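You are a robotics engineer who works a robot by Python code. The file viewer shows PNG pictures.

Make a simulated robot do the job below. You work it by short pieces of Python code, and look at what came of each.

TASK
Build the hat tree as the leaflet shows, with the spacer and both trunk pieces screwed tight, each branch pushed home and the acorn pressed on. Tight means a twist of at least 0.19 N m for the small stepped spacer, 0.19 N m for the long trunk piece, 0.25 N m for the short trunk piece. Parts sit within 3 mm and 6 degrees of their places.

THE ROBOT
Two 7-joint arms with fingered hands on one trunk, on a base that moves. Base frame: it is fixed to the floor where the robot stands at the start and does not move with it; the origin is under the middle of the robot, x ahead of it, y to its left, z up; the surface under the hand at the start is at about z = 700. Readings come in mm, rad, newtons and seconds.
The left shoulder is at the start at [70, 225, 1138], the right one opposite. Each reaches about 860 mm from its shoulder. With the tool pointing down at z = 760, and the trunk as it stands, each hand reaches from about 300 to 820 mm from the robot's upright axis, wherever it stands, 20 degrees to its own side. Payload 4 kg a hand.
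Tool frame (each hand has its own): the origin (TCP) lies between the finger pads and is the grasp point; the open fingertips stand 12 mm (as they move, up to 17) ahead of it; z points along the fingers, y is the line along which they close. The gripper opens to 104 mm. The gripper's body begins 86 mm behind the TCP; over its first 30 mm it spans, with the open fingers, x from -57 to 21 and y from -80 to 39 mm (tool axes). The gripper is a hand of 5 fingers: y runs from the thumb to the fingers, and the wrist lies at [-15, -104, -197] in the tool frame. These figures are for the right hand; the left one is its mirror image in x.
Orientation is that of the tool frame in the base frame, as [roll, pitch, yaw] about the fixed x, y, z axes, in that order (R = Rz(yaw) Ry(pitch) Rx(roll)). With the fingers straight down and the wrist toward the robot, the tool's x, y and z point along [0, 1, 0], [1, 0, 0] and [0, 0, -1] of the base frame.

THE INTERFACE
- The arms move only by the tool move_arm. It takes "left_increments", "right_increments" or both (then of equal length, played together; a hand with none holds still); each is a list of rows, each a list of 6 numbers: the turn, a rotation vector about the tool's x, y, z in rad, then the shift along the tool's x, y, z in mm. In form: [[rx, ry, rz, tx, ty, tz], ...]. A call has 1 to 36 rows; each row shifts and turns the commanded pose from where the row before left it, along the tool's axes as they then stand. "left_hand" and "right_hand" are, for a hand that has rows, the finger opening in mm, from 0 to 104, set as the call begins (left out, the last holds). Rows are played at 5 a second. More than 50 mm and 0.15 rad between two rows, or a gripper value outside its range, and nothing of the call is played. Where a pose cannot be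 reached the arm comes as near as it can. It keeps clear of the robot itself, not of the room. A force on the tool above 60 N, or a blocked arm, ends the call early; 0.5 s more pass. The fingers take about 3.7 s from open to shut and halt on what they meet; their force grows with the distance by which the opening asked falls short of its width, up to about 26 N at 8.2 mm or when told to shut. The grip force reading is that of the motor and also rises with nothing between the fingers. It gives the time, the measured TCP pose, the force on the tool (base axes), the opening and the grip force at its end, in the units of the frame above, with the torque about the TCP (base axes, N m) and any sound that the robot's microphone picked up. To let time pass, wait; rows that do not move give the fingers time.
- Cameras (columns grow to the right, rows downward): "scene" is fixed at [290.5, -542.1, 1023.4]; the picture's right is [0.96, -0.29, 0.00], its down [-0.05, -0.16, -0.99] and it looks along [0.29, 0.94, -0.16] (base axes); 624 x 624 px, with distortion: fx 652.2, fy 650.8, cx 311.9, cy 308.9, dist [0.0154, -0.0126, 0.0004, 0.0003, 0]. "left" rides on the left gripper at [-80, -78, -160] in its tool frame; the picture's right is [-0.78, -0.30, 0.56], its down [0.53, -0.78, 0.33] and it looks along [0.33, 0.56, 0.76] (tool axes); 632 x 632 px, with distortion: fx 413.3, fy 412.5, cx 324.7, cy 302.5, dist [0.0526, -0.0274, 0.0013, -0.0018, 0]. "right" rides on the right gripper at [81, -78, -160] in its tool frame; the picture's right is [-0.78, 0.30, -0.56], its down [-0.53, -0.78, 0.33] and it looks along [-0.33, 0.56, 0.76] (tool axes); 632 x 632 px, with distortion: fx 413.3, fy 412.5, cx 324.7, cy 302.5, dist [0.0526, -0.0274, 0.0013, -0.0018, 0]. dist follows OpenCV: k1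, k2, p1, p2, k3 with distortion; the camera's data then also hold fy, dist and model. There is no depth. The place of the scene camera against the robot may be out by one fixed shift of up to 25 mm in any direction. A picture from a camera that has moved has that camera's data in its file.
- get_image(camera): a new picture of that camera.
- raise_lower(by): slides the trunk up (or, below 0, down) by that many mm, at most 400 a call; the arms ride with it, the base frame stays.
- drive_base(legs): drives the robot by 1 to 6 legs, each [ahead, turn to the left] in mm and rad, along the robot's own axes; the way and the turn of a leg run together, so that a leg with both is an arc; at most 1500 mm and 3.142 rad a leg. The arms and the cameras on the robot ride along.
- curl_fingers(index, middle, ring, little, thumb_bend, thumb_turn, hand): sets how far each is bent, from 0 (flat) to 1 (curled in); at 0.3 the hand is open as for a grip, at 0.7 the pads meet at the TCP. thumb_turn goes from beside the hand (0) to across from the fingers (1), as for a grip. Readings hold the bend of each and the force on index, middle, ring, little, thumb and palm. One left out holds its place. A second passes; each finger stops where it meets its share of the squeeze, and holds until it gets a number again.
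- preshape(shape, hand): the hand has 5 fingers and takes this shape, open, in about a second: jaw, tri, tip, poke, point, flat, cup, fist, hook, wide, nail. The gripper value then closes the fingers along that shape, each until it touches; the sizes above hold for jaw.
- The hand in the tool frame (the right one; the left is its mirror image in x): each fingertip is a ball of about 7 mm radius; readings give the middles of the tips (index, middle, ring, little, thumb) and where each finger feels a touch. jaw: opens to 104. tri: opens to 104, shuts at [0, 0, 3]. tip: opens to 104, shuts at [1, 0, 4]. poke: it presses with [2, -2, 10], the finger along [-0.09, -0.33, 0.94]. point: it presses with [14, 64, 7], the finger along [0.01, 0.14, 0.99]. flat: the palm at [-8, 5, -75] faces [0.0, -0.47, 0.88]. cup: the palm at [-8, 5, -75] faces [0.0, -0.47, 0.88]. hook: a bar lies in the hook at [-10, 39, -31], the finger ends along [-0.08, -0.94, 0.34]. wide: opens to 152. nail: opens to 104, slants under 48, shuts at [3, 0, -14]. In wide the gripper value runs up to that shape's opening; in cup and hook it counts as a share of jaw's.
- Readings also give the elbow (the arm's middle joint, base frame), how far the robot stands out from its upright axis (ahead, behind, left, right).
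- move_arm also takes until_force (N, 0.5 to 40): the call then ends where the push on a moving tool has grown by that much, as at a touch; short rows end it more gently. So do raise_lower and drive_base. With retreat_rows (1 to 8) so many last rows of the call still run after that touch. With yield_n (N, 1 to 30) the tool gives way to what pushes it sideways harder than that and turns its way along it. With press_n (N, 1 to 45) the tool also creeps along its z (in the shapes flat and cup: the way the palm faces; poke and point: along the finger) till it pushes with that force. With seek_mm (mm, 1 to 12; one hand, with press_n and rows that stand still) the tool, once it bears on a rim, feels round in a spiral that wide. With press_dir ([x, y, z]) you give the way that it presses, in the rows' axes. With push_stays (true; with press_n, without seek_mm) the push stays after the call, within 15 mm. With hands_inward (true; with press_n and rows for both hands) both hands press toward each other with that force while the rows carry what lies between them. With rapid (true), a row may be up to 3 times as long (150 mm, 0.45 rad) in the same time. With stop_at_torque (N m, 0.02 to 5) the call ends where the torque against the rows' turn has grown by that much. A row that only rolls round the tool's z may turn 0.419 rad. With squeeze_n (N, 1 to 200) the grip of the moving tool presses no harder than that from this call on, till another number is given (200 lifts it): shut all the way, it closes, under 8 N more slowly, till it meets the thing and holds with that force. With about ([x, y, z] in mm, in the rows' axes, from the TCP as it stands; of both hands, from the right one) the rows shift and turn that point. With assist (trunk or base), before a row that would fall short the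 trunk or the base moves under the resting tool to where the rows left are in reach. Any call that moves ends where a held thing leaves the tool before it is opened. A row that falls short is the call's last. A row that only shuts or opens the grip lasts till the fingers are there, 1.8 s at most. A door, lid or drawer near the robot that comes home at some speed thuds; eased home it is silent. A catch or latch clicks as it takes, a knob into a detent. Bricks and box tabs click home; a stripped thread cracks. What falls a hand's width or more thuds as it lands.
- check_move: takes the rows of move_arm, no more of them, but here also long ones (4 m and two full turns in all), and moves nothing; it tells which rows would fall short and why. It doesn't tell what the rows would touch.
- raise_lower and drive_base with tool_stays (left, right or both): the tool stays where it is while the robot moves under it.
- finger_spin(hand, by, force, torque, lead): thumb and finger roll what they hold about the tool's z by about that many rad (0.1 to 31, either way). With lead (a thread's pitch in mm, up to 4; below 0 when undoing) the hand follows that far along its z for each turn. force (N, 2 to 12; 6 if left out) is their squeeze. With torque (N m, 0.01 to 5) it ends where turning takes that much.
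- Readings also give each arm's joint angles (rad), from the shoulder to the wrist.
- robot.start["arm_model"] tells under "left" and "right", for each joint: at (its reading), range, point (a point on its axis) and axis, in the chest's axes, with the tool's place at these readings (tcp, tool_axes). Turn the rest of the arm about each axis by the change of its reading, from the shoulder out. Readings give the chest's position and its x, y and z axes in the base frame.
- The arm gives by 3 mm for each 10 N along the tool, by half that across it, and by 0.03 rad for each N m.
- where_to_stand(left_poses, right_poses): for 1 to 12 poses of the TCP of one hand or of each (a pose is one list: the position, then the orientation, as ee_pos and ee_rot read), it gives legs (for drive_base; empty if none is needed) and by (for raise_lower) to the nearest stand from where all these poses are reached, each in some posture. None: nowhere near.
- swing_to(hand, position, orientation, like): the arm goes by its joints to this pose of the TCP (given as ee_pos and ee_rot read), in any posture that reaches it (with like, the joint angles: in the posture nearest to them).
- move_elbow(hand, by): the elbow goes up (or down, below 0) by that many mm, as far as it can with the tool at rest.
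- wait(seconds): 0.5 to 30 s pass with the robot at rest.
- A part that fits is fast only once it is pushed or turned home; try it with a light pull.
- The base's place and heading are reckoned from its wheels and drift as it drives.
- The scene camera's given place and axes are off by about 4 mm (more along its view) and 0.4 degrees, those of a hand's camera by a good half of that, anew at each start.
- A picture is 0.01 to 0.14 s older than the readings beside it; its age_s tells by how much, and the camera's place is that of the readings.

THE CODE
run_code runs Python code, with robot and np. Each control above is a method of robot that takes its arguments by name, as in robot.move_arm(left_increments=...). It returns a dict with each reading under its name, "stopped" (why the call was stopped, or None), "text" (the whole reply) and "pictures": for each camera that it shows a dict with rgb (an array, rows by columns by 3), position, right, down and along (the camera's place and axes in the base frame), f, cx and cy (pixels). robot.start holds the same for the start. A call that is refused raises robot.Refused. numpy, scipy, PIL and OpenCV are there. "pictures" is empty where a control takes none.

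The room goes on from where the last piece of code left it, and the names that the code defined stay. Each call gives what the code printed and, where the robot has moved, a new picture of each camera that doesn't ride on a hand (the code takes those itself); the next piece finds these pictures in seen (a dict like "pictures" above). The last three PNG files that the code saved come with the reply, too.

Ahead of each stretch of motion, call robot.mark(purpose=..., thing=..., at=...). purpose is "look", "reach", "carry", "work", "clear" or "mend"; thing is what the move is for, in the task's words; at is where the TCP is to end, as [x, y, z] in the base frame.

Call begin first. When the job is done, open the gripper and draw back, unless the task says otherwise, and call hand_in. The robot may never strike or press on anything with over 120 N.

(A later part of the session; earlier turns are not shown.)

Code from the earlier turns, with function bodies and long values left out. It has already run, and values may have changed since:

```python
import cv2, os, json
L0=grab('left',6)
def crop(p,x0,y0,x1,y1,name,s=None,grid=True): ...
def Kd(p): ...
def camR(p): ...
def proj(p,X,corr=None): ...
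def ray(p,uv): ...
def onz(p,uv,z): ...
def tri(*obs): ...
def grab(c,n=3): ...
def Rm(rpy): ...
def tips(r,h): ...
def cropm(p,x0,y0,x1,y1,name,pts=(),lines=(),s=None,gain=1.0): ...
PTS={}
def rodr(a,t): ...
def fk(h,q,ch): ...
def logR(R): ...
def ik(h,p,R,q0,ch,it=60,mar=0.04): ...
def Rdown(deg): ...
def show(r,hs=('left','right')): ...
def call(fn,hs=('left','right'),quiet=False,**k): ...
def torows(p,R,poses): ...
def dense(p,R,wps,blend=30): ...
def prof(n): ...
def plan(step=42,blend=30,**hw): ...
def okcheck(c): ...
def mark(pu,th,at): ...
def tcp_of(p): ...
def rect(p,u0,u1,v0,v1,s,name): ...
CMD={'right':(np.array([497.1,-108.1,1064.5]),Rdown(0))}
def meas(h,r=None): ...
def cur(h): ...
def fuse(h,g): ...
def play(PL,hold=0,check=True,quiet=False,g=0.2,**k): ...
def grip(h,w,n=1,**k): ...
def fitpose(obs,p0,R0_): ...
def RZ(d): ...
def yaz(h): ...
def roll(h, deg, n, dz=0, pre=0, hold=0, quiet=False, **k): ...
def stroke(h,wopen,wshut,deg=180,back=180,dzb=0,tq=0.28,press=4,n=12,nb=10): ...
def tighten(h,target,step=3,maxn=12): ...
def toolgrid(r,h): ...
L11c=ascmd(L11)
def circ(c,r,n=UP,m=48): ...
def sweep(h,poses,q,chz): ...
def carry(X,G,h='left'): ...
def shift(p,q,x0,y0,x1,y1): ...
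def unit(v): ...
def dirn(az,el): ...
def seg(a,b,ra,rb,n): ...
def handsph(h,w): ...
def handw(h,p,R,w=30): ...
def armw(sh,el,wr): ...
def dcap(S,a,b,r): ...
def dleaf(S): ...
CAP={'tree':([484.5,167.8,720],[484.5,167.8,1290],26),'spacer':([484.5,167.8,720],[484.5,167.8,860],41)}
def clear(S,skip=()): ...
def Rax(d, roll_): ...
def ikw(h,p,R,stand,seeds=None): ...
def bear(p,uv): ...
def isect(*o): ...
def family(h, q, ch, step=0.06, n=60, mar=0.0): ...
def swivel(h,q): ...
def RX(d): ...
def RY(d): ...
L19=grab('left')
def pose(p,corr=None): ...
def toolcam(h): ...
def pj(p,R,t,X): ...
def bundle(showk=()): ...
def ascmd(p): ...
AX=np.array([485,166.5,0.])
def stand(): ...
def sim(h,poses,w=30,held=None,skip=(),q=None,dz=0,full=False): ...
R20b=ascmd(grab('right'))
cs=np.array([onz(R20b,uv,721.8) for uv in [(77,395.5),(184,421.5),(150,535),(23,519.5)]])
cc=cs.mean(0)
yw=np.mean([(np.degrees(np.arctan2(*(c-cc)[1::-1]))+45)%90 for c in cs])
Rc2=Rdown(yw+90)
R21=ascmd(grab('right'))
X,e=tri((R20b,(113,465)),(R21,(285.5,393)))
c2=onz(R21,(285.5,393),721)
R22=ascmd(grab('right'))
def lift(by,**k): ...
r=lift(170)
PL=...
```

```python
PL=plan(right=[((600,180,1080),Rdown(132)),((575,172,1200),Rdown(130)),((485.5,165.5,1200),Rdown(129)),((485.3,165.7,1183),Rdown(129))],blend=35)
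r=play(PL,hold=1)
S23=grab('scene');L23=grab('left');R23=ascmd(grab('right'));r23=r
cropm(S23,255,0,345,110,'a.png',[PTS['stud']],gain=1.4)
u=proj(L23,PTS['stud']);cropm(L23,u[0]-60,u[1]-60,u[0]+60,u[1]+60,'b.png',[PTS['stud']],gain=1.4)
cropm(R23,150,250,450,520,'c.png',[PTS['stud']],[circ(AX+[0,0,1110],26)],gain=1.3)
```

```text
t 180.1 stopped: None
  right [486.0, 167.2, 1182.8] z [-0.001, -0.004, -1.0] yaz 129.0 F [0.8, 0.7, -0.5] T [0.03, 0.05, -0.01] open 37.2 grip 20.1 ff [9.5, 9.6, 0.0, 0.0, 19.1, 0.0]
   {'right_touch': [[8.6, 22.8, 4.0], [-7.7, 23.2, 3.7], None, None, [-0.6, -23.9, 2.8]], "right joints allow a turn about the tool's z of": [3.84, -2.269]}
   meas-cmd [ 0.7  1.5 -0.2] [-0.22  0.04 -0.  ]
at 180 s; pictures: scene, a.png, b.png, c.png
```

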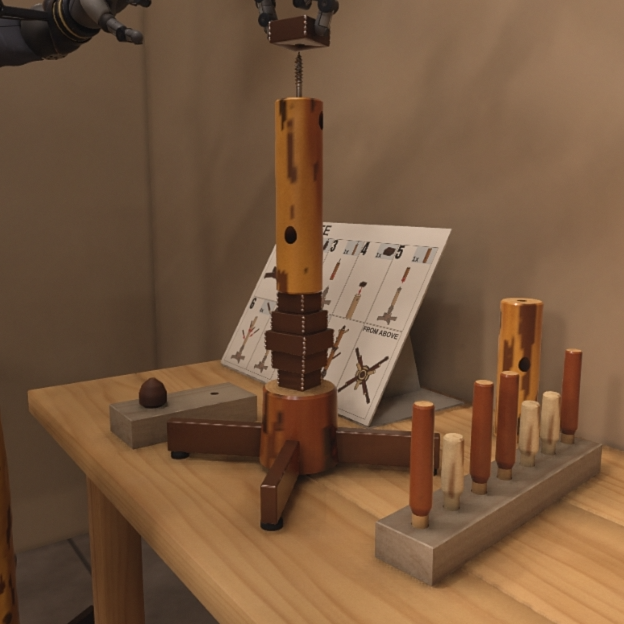

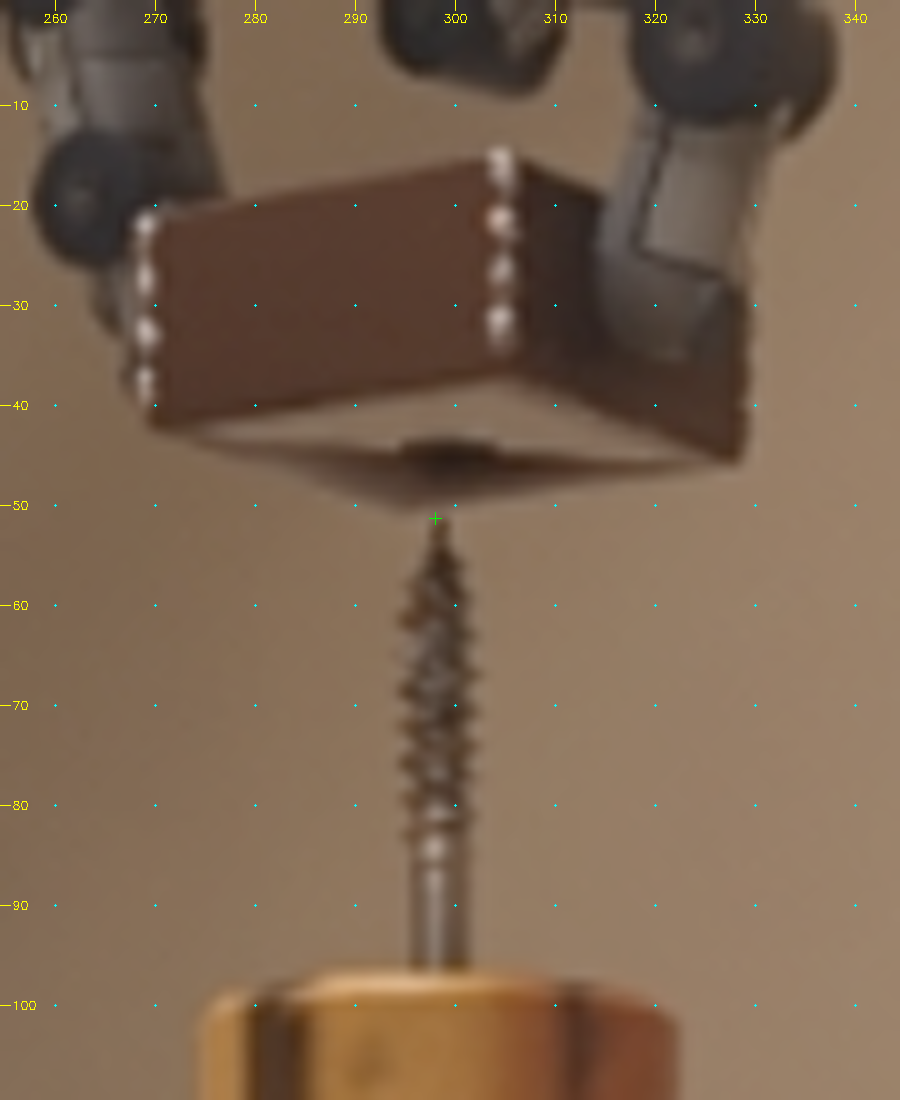

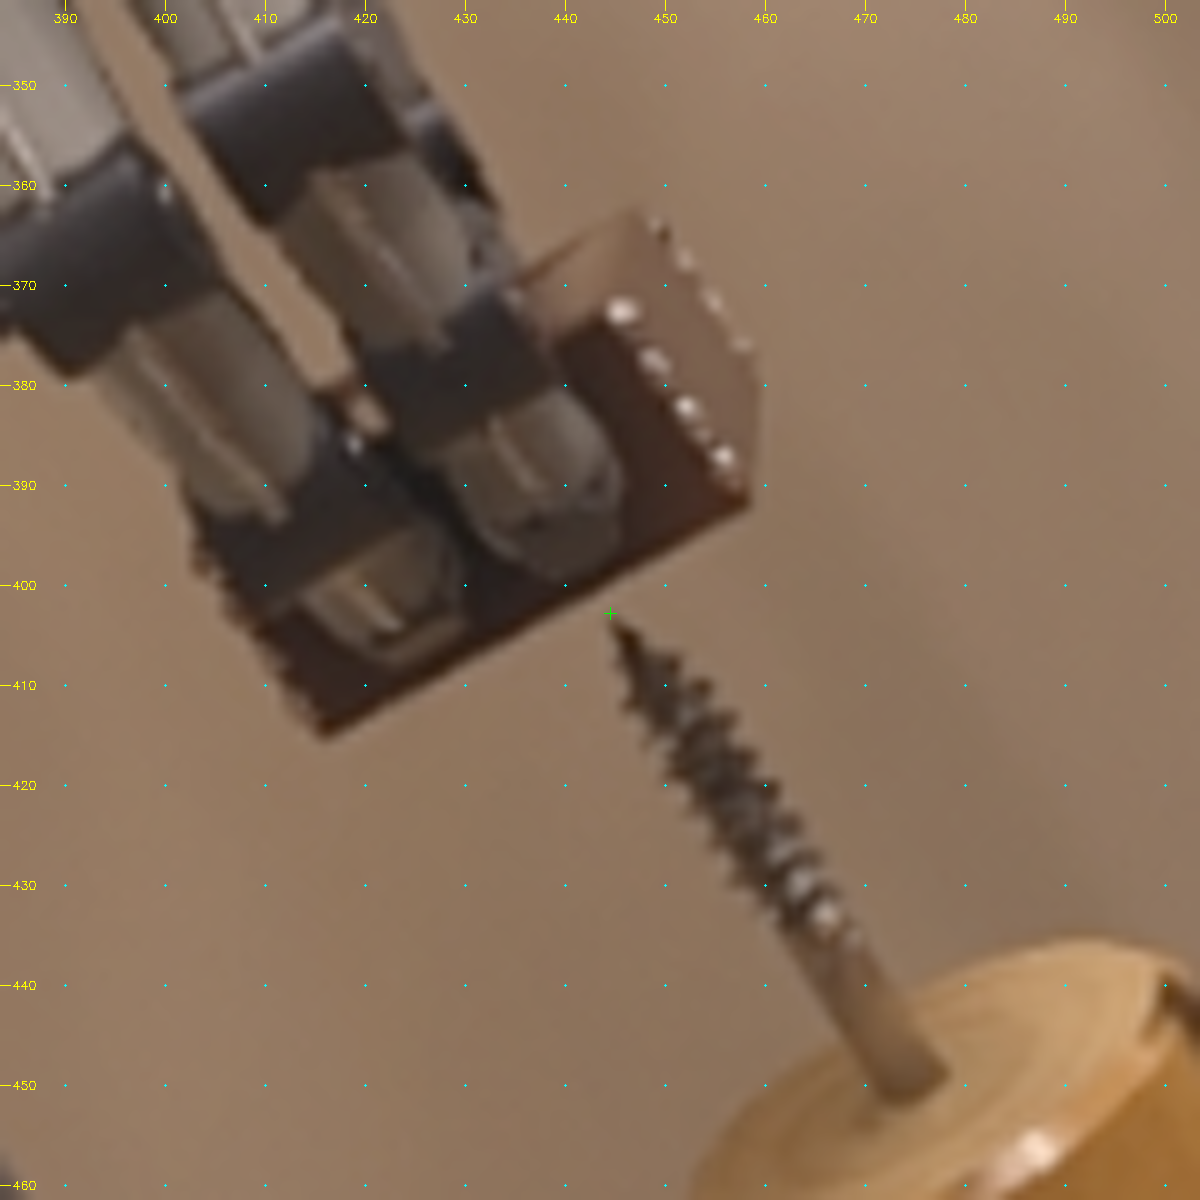

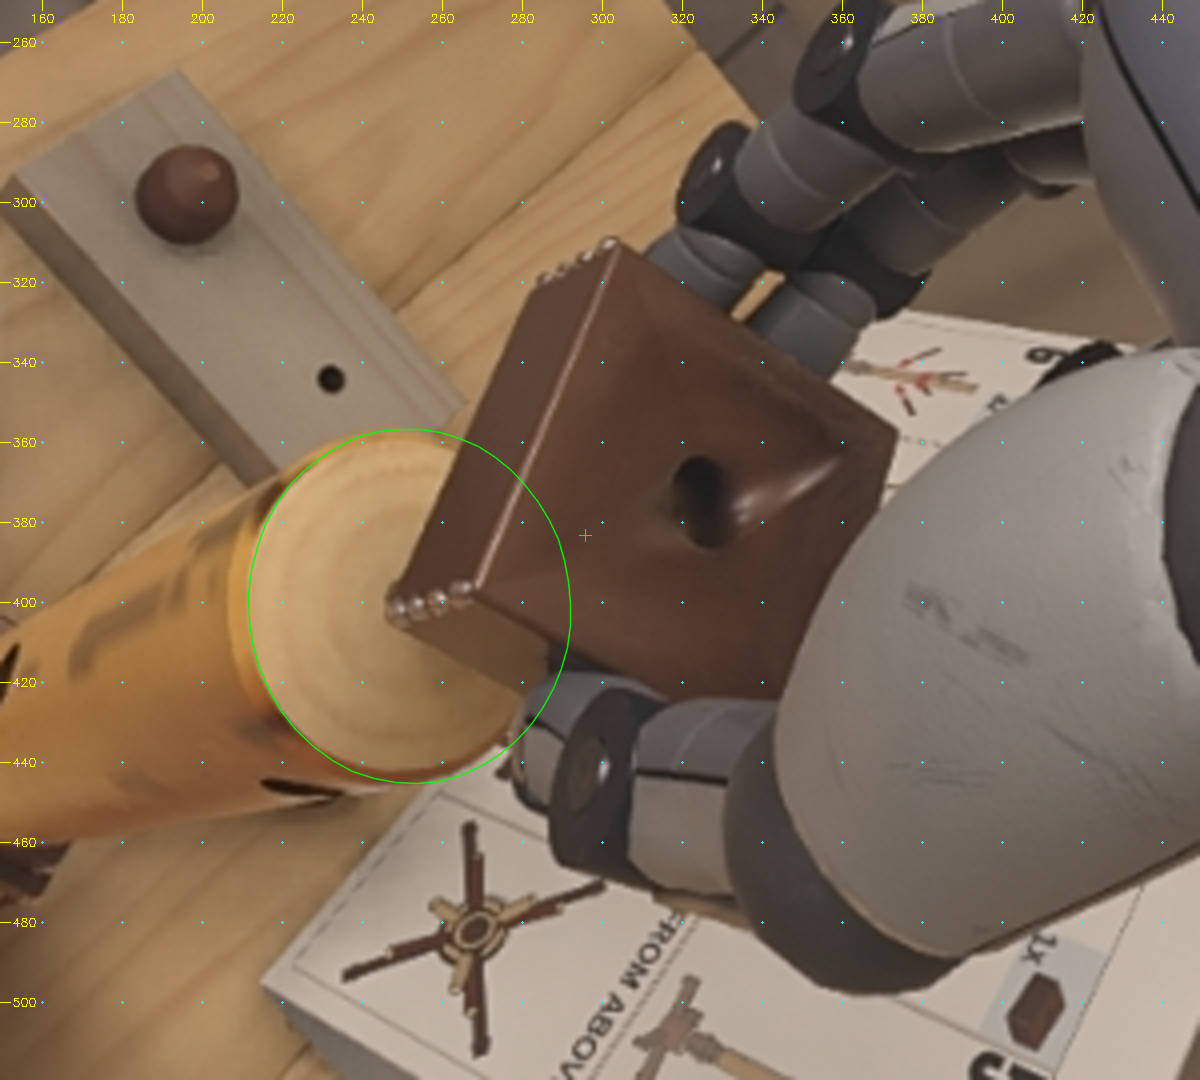

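```python
c=tri((S23,(299.3,44.5)),(L23,(438.8,396.5)));s=tri((S23,(298.2,51.5)),(L23,(444.7,403.3)));print(c,s)
d=(s[0]-c[0])*[1,1,0];print(d)
p,R=cur('right')
r=play(plan(right=[(p+d-[0,0,5],R),(p+d-[0,0,63],R)],step=5,blend=2),until_force=5)
S24=grab('scene');L24=grab('left')
cropm(S24,250,30,350,130,'a.png',gain=1.4)
cropm(L24,u[0]-50,u[1]-30,u[0]+70,u[1]+90,'b.png',gain=1.4)
```

```text
(array([ 486.22,  167.04, 1167.02]), [[0.0, -0.2], [0.1, 0.2]]) (array([ 484.81,  166.57, 1159.47]), [[-0.0, 0.2], [-0.1, -0.1]])
[-1.41 -0.47 -0.  ]
t 183.6 stopped: stopped in row 15 (right hand): the force on the tool changed by as much as was asked; the commanded pose now lies on the row's line, as far along as the tool got
  right [483.4, 167.7, 1125.9] z [-0.001, -0.004, -1.0] yaz 129.1 F [0.1, -1.3, 1.9] T [0.0, -0.02, -0.01] open 37.5 grip 21.5 ff [9.9, 10.5, 0.1, 0.0, 20.8, 0.0]
   {'right_touch': [[8.4, 22.7, 4.1], [-9.3, 22.5, 4.5], None, None, [1.2, -23.5, 3.4]], "right joints allow a turn about the tool's z of": [3.491, -2.443], 'stopped in row 15 (right hand)': "the force on the tool changed by as much as was asked; the commanded pose now lies on the row's line, as far along as the tool got"}
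   meas-cmd [-0.63  2.17  5.94] [-0.18  0.03  0.11]
at 184 s; pictures: scene, a.png, b.png
```

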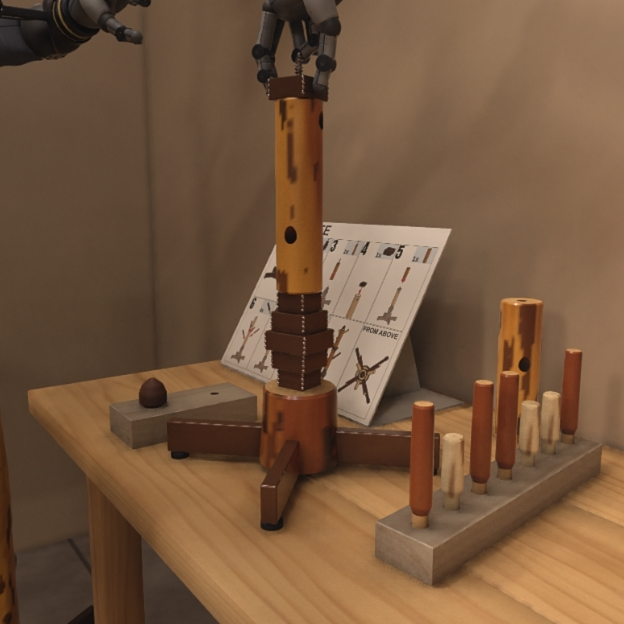

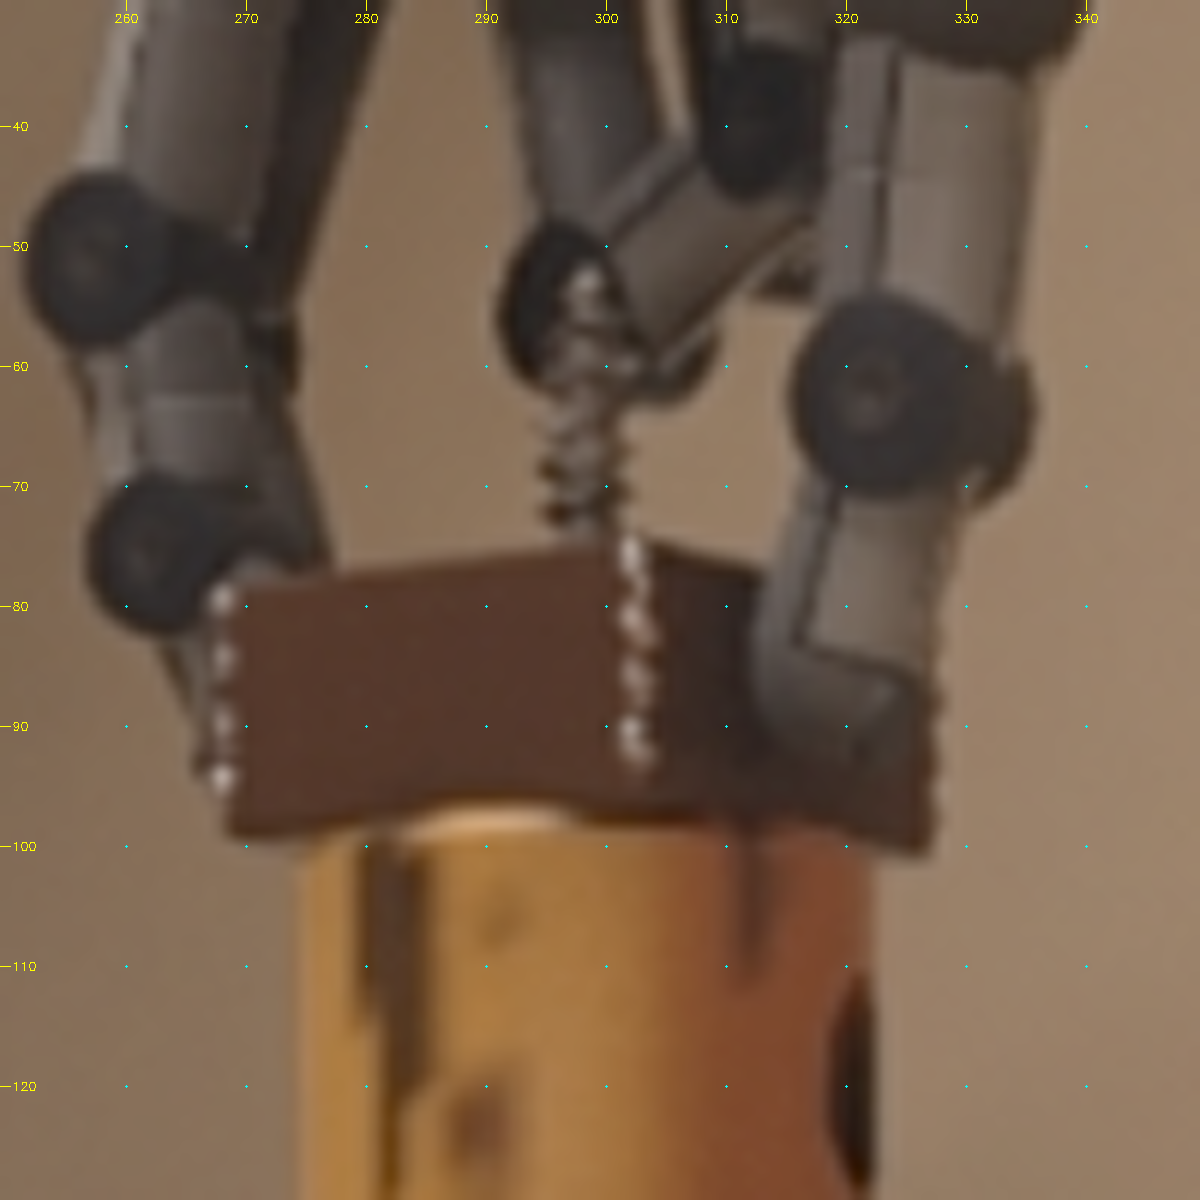

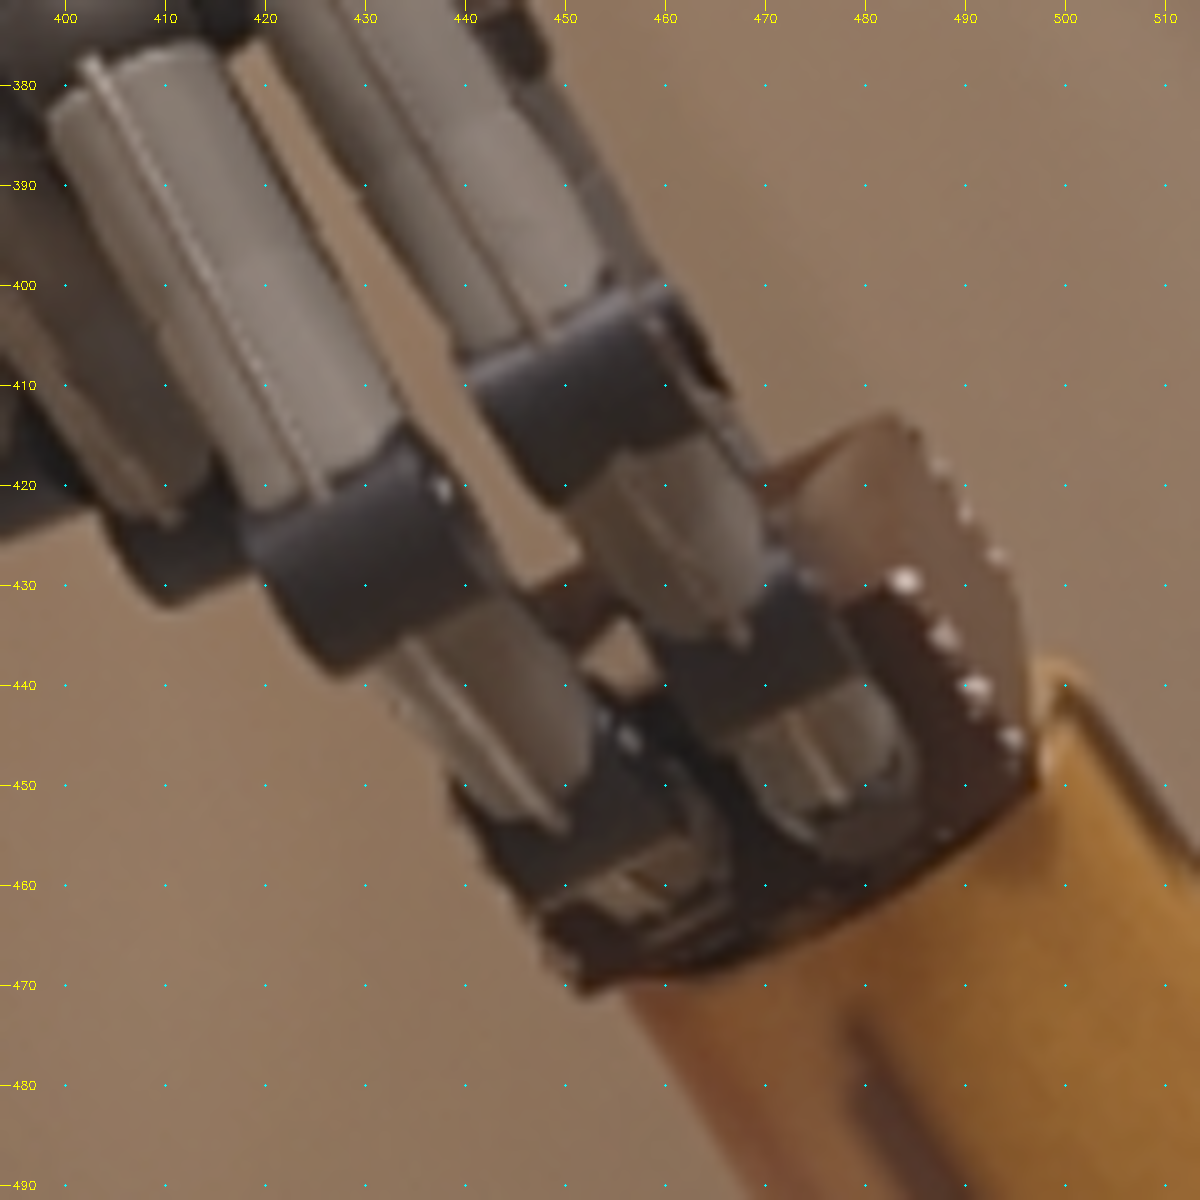

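```python
X,e=tri((L0,(489,89)),(L11c,(484,354.5)),(L19,(366.5,540)));v=X-PTS['short_top'];print('s2',v,np.degrees(np.arctan2(v[1],v[0])),e)
v=PTS['short_hole']-PTS['short_top'];print('s1',v,np.degrees(np.arctan2(v[1],v[0])))
CMD['right']=(np.array([483.9,166.4,1125.9]),CMD['right'][1])
CAP['tree']=(AX+[0,0,720],AX+[0,0,1120],28)
mark('clear','square collar',(484,166,1185))
r=grip('right',58,quiet=True)
ST=PTS['short_top'].copy()
mark('reach','short trunk piece',ST-[0,0,11])
PL=plan(right=[((484,166.4,1200),Rdown(125)),((640,150,1190),Rdown(85)),((765,168,1040),Rdown(48)),(ST+[0,0,45],Rdown(44))],blend=35)
o=sim('right',PL['right']+[(ST-[0,0,11],Rdown(44))],66,skip=('short',),full=True)
```

```text
s2 [-17.25  18.75 -36.21] 132.61135643446363 [[0.0, 0.0], [0.0, -0.0], [-0.1, 0.0]]
s1 [ -8.36 -23.88 -76.21] -109.29973096363803
[ 483.92  166.4  1142.21] e0 m0.64 (8, 'tree') (149, 'rsb') (999, '') [ 527. -203. 1252.] [ 1.43  0.46 -1.22  1.69  1.88 -1.36 -0.69]
[ 484.81  166.31 1173.56] e0 m0.62 (28, 'tree') (153, 'rsb') (999, '') [ 529. -201. 1269.] [ 1.48  0.46 -1.2   1.68  1.91 -1.39 -0.63]
[ 497.37  164.99 1195.59] e0 m0.61 (35, 'stud') (153, 'rs') (999, '') [ 529. -204. 1282.] [ 1.52  0.47 -1.18  1.66  1.92 -1.4  -0.57]
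[ 523.37  162.26 1197.48] e0 m0.63 (36, 'stud') (145, 'rs') (999, '') [ 529. -212. 1285.] [ 1.53  0.49 -1.19  1.62  1.88 -1.37 -0.52]
[ 551.84  159.27 1195.65] e0 m0.66 (52, 'stud') (139, 'rs') (999, '') [ 528. -219. 1286.] [ 1.54  0.51 -1.2   1.58  1.84 -1.34 -0.46]
[ 580.31  156.28 1193.83] e0 m0.69 (73, 'tree') (134, 'rs') (999, '') [ 527. -224. 1288.] [ 1.55  0.53 -1.22  1.54  1.79 -1.31 -0.4 ]
[ 608.78  153.28 1192.  ] e0 m0.72 (98, 'tree') (132, 'rs') (999, '') [ 527. -226. 1291.] [ 1.56  0.54 -1.23  1.49  1.74 -1.29 -0.33]
[ 636.51  151.57 1184.75] e0 m0.76 (124, 'tree') (132, 'rs') (999, '') [ 527. -227. 1291.] [ 1.56  0.54 -1.26  1.45  1.68 -1.25 -0.26]
[ 662.28  153.21 1163.26] e0 m0.82 (142, 'wall') (134, 'rs') (999, '') [ 527. -224. 1284.] [ 1.54  0.53 -1.29  1.4   1.61 -1.19 -0.18]
[ 686.95  156.76 1133.66] e0 m0.89 (118, 'wall') (139, 'rs') (999, '') [ 528. -218. 1274.] [ 1.51  0.51 -1.33  1.36  1.52 -1.12 -0.09]
[ 711.61  160.31 1104.07] e0 m0.89 (96, 'wall') (145, 'rsb') (999, '') [ 528. -209. 1264.] [ 1.48  0.49 -1.37  1.29  1.44 -1.05  0.01]
[ 736.27  163.86 1074.47] e0 m0.84 (71, 'wall') (155, 'rsb') (999, '') [ 528. -195. 1254.] [ 1.45  0.44 -1.4   1.2   1.36 -0.99  0.11]
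[ 757.67  167.15 1043.08] e0 m0.79 (47, 'wall') (151, 'wall') (999, '') [ 527. -179. 1242.] [ 1.41  0.39 -1.43  1.1   1.29 -0.94  0.2 ]
[ 769.04  169.62 1006.2 ] e0 m0.75 (35, 'wall') (143, 'wall') (999, '') [ 524. -166. 1226.] [ 1.37  0.35 -1.45  1.02  1.24 -0.88  0.23]
[773.99 171.58 965.8 ] e0 m0.71 (29, 'wall') (139, 'wall') (999, '') [ 519. -153. 1208.] [ 1.31  0.31 -1.47  0.93  1.22 -0.81  0.23]
[777.43 172.94 937.5 ] e0 m0.67 (25, 'wall') (137, 'wall') (999, '') [ 514. -142. 1194.] [ 1.27  0.27 -1.47  0.85  1.21 -0.76  0.21]
[778.9  173.52 925.37] e0 m0.65 (23, 'wall') (136, 'wall') (999, '') [ 512. -136. 1189.] [ 1.25  0.25 -1.47  0.81  1.21 -0.73  0.2 ]
[778.9  173.52 869.37] e0 m0.56 (23, 'wall') (136, 'wall') (999, '') [ 498. -111. 1162.] [ 1.17  0.16 -1.46  0.62  1.26 -0.63  0.07]
right 18 rows: err 0.0 margin 0.56 hand (8, 'tree') arm (132, 'rs') held (999, '') elbow [ 498. -111. 1162.] sw 81 [ 1.17  0.16 -1.46  0.62  1.26 -0.63  0.07]
at 185 s; pictures: scene
```

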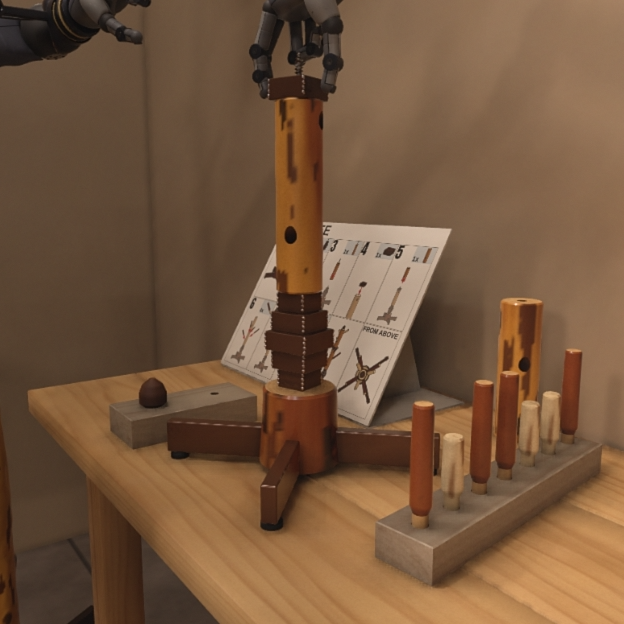

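```python
r=play(PL,hold=1,right_hand=66)
R25=ascmd(grab('right'));S25=grab('scene');L25=grab('left');r25=r
cropm(R25,100,250,420,560,'a.png',[ST],[circ(ST,26),circ(ST*[1,1,0]+[0,0,700.5],26)],gain=1.3)
cropm(S25,250,30,350,130,'b.png',[PTS['stud']],gain=1.4)
```

```text
t 189.0 stopped: None
  right [777.5, 171.8, 925.4] z [0.004, 0.001, -1.0] yaz 44.3 F [-0.3, 0.2, -0.2] T [0.01, 0.0, 0.02] open 66.1 grip 0.0 ff [0.1, 0.1, 0.1, 0.0, 0.1, 0.1]
   {"right joints allow a turn about the tool's z of": [1.222, -0.524]}
   meas-cmd [-1.4  -1.72  0.03] [ 0.06 -0.23  0.3 ]
at 189 s; pictures: scene, a.png, b.png
```

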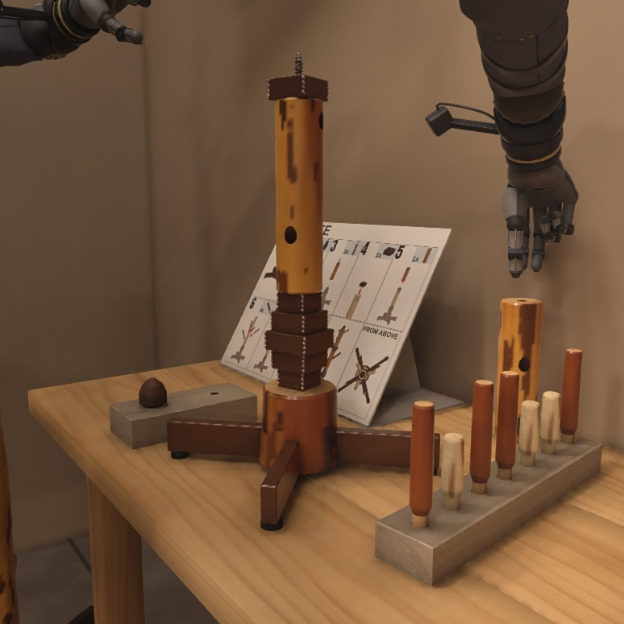

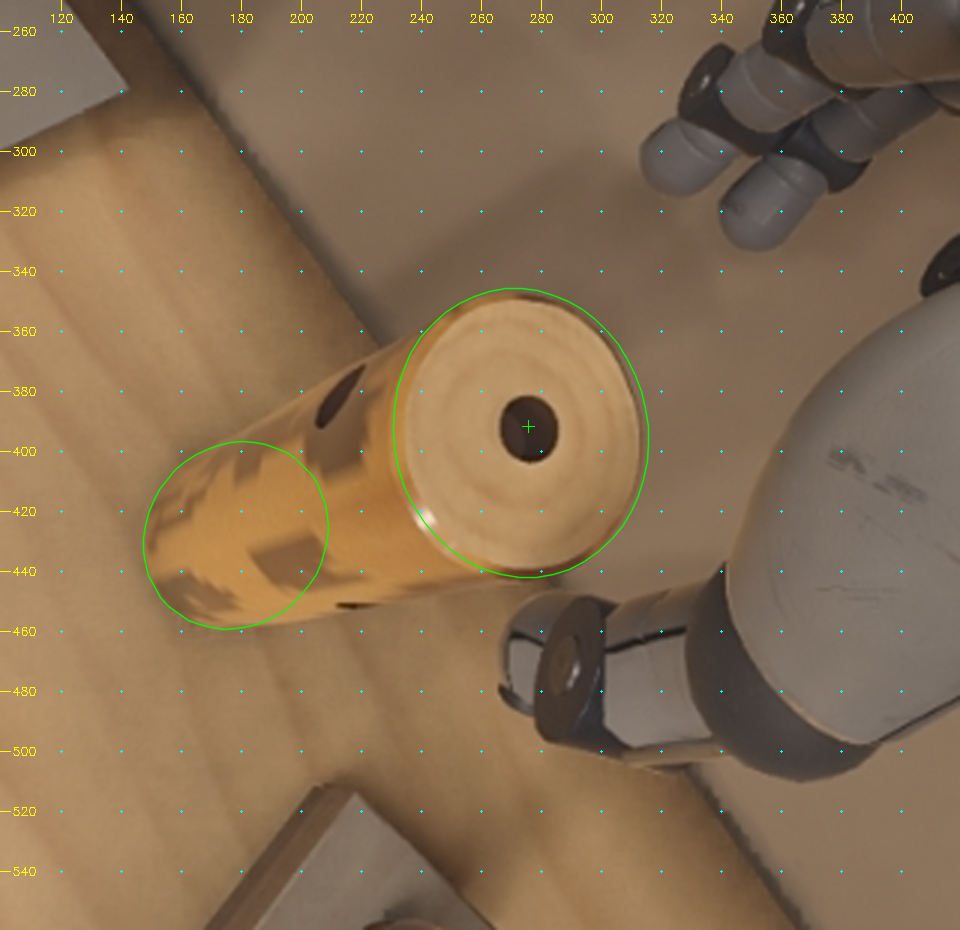

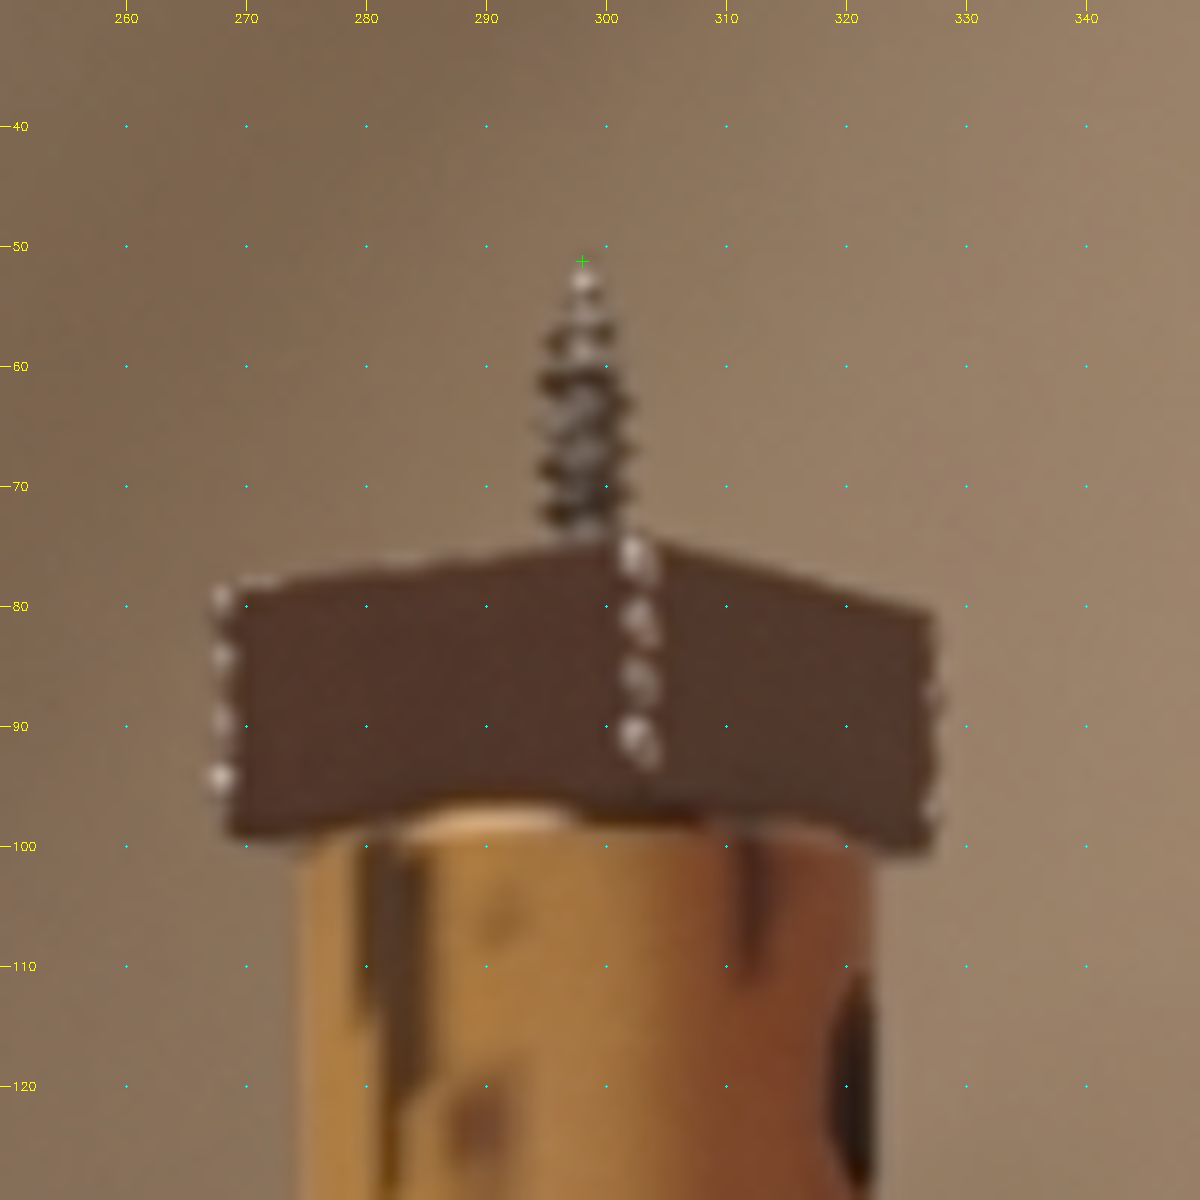

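```python
def darkblob(p,X,rad=22,frac=0.45):
    u=proj(p,X);x0,y0=[max(0,int(round(v))-rad) for v in u];g=cv2.GaussianBlur(p['rgb'][y0:y0+2*rad+1,x0:x0+2*rad+1,0].astype('f'),(3,3),0.6)
    th_=g.min()+frac*(np.percentile(g,70)-g.min());n,lab,stt,cen=cv2.connectedComponentsWithStats((g<th_).astype(np.uint8))
    k=[i for i in range(1,n) if stt[i,4]>15]
    i=min(k,key=lambda i:np.linalg.norm(cen[i]+[x0,y0]-u));return cen[i]+[x0,y0],stt[i,4],cen[i]+[x0,y0]-u
c=onz(R25,(275.8,392.5),ST[2]);print(c)
r=play(plan(right=[((c[0],c[1],905),Rdown(44)),((c[0],c[1],871),Rdown(44))],step=16,blend=5),hold=1)
R26=ascmd(grab('right'));b=darkblob(R26,c);print(b)
if np.linalg.norm(b[2])<7 and max(r['right_finger forces'])<0.5:
    r=grip('right',31);G_short=cur('right');STc=c
R27=ascmd(grab('right'))
cropm(R27,100,250,420,560,'a.png',[c],[circ(c,26),circ(c*[1,1,0]+[0,0,700.5],26)],gain=1.3)
p,R=cur('right')
PL=plan(right=[(p+[0,0,70],Rdown(44)),((690,150,1250),Rdown(95)),((560,160,1352),Rdown(130)),((484.8,166.6,1350),Rdown(145)),((484.8,166.6,1339),Rdown(145))],blend=35)
st_=[(np.array([484.8,166.6,1318]),Rdown(a)) for a in range(145,-36,-20)]
for dz in (0,100): o=sim('right',PL['right']+st_,40,held=np.array(seg((0,0,0),(0,0,145),26,26,6)),skip=('short',),dz=dz,full=False);print([round(float(x['mg']),2) for x in o[-12:]])
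rows=torows(p,R,PL['right']+st_);print(len(rows),robot.check_move(right_increments=rows)['text'][:200])
```

```text
[778.81 173.05 880.37]
t 190.2 stopped: None
  right [779.2, 174.2, 871.9] z [0.004, 0.001, -1.0] yaz 44.3 F [0.4, -0.7, 0.5] T [0.01, -0.02, 0.01] open 66.1 grip 0.0 ff [0.0, 0.1, 0.0, 0.0, 0.0, 0.1]
   {"right joints allow a turn about the tool's z of": [1.047, 0.0]}
   meas-cmd [0.39 1.15 0.9 ] [ 0.06 -0.23  0.3 ]
(array([330.83, 378.03]), np.int32(477), array([-0.81,  5.34]))
t 191.5 stopped: None
  right [779.1, 174.1, 871.9] z [0.005, -0.0, -1.0] yaz 44.2 F [0.3, -0.2, 0.6] T [0.01, -0.01, 0.02] open 39.8 grip 26.2 ff [12.4, 12.2, 0.1, 0.0, 23.8, 0.1]
   {'left_mean force': [-0.08, -0.04, -0.2], 'right_mean force': [-0.08, 0.09, 0.25], 'right_touch': [[7.9, 24.2, 4.5], [-7.4, 24.4, 4.2], None, None, [0.7, -26.7, 3.0]], "right joints allow a turn about the tool's z of": [1.047, 0.0]}
   meas-cmd [0.21 0.82 0.72] [-0.03 -0.26  0.18]
right 29 rows: err 0.0 margin 0.23 hand (27, 'wall') arm (135, 'rs') held (-14, 'stud') elbow [ 378.  -94. 1553.] sw 143 [ 2.53 -0.01 -1.95  1.52  2.04 -1.77  2.17]
[0.26, 0.28, 0.32, 0.53, 0.7, 0.76, 0.67, 0.64, 0.6, 0.46, 0.31, 0.24]
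right 29 rows: err 1390.8 margin 0.00 hand (27, 'wall') arm (103, 'tree') held (-14, 'stud') elbow [ 189.  -32. 1684.] sw -64 [ 2.97 -0.4  -0.85  0.03  1.85 -2.01 -3.  ]
[0.0, 0.0, 0.0, 0.0, 0.0, 0.0, 0.0, 0.0, 0.0, 0.0, 0.0, 0.0]
29 every row is in reach
right fingertips at the last pose, as now bent (base frame): [[513.0, 159.0, 1314.0], [503.0, 145.0, 1314.0], [465.0, 151.0, 1379.0], [458.0, 143.0, 1385.0], [460.0, 185.0, 1315.
at 192 s; pictures: scene, a.png
```

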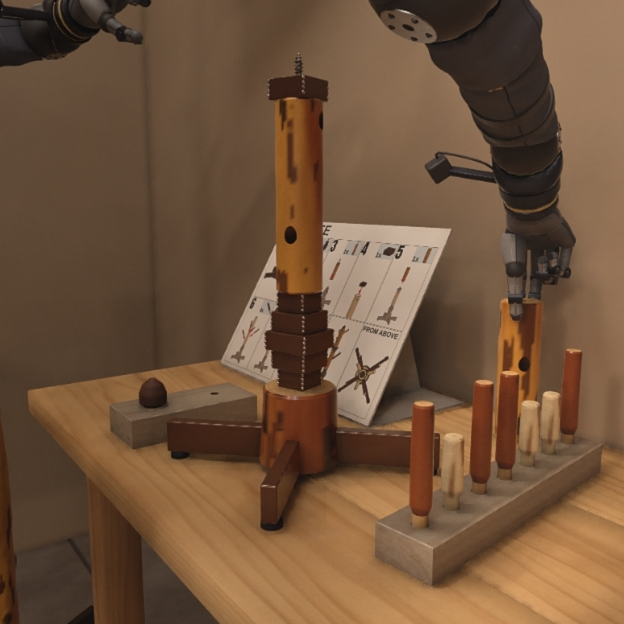

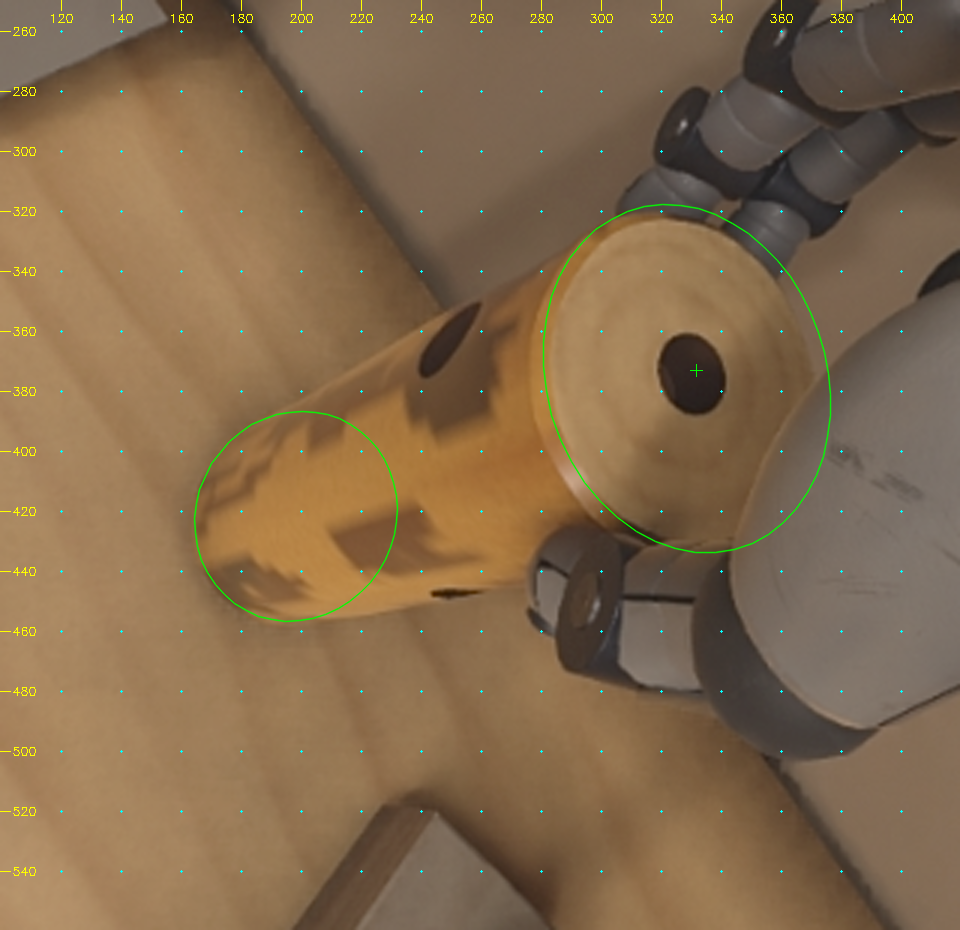

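```python
mark('carry','short trunk piece',(484.8,166.6,1319))
PL['right']=[(p+[0,0,5],R)]+PL['right']
o=sim('right',PL['right'],40,held=np.array(seg((0,0,0),(0,0,165),26,26,6)),skip=('short','stud'))
r=play(PL,hold=2)
S28=grab('scene');L28=grab('left');R28=ascmd(grab('right'));r28=r;print(r['right_elbow'],r['chest position'])
bot=carry(STc*[1,1,0]+[0,0,700.5],G_short,'right');ln=[circ(bot,26),circ(bot+[0,0,180],26)]
cropm(S28,255,0,345,110,'a.png',[PTS['stud'],bot],ln[:1],gain=1.4)
u=proj(L28,PTS['stud']);cropm(L28,u[0]-160,u[1]-210,u[0]+70,u[1]+60,'b.png',[PTS['stud'],bot],ln,gain=1.4)
cropm(R28,100,250,420,560,'c.png',[],ln,gain=1.3)
```

```text
right 20 rows: err 0.0 margin 0.23 hand (27, 'wall') arm (136, 'wall') held (0, 'tree') elbow [ 514. -145. 1386.] sw 78 [ 1.86  0.27 -1.21  1.25  2.3  -1.73 -0.93]
t 196.3 stopped: None
  right [484.5, 165.5, 1340.2] z [-0.002, -0.004, -1.0] yaz 145.0 F [-0.3, 0.1, -1.7] T [0.0, -0.04, 0.0] open 38.8 grip 24.5 ff [12.6, 11.7, 0.1, 0.0, 23.8, 0.2]
   {'left_mean force': [-0.08, -0.04, -0.1], 'right_mean force': [0.18, 0.18, -1.81], 'right_touch': [[7.8, 24.4, 3.8], [-8.4, 24.3, 3.5], None, None, [1.1, -27.0, 2.8]], "right joints allow a turn about the tool's z of": [3.665, -0.524]}
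   meas-cmd [-0.3 -1.1  1.2] [-0.25  0.14  0.04]
[518.8, -127.3, 1356.7] [60.6, 11.2, 1288.1]
at 196 s; pictures: scene, a.png, b.png, c.png
```

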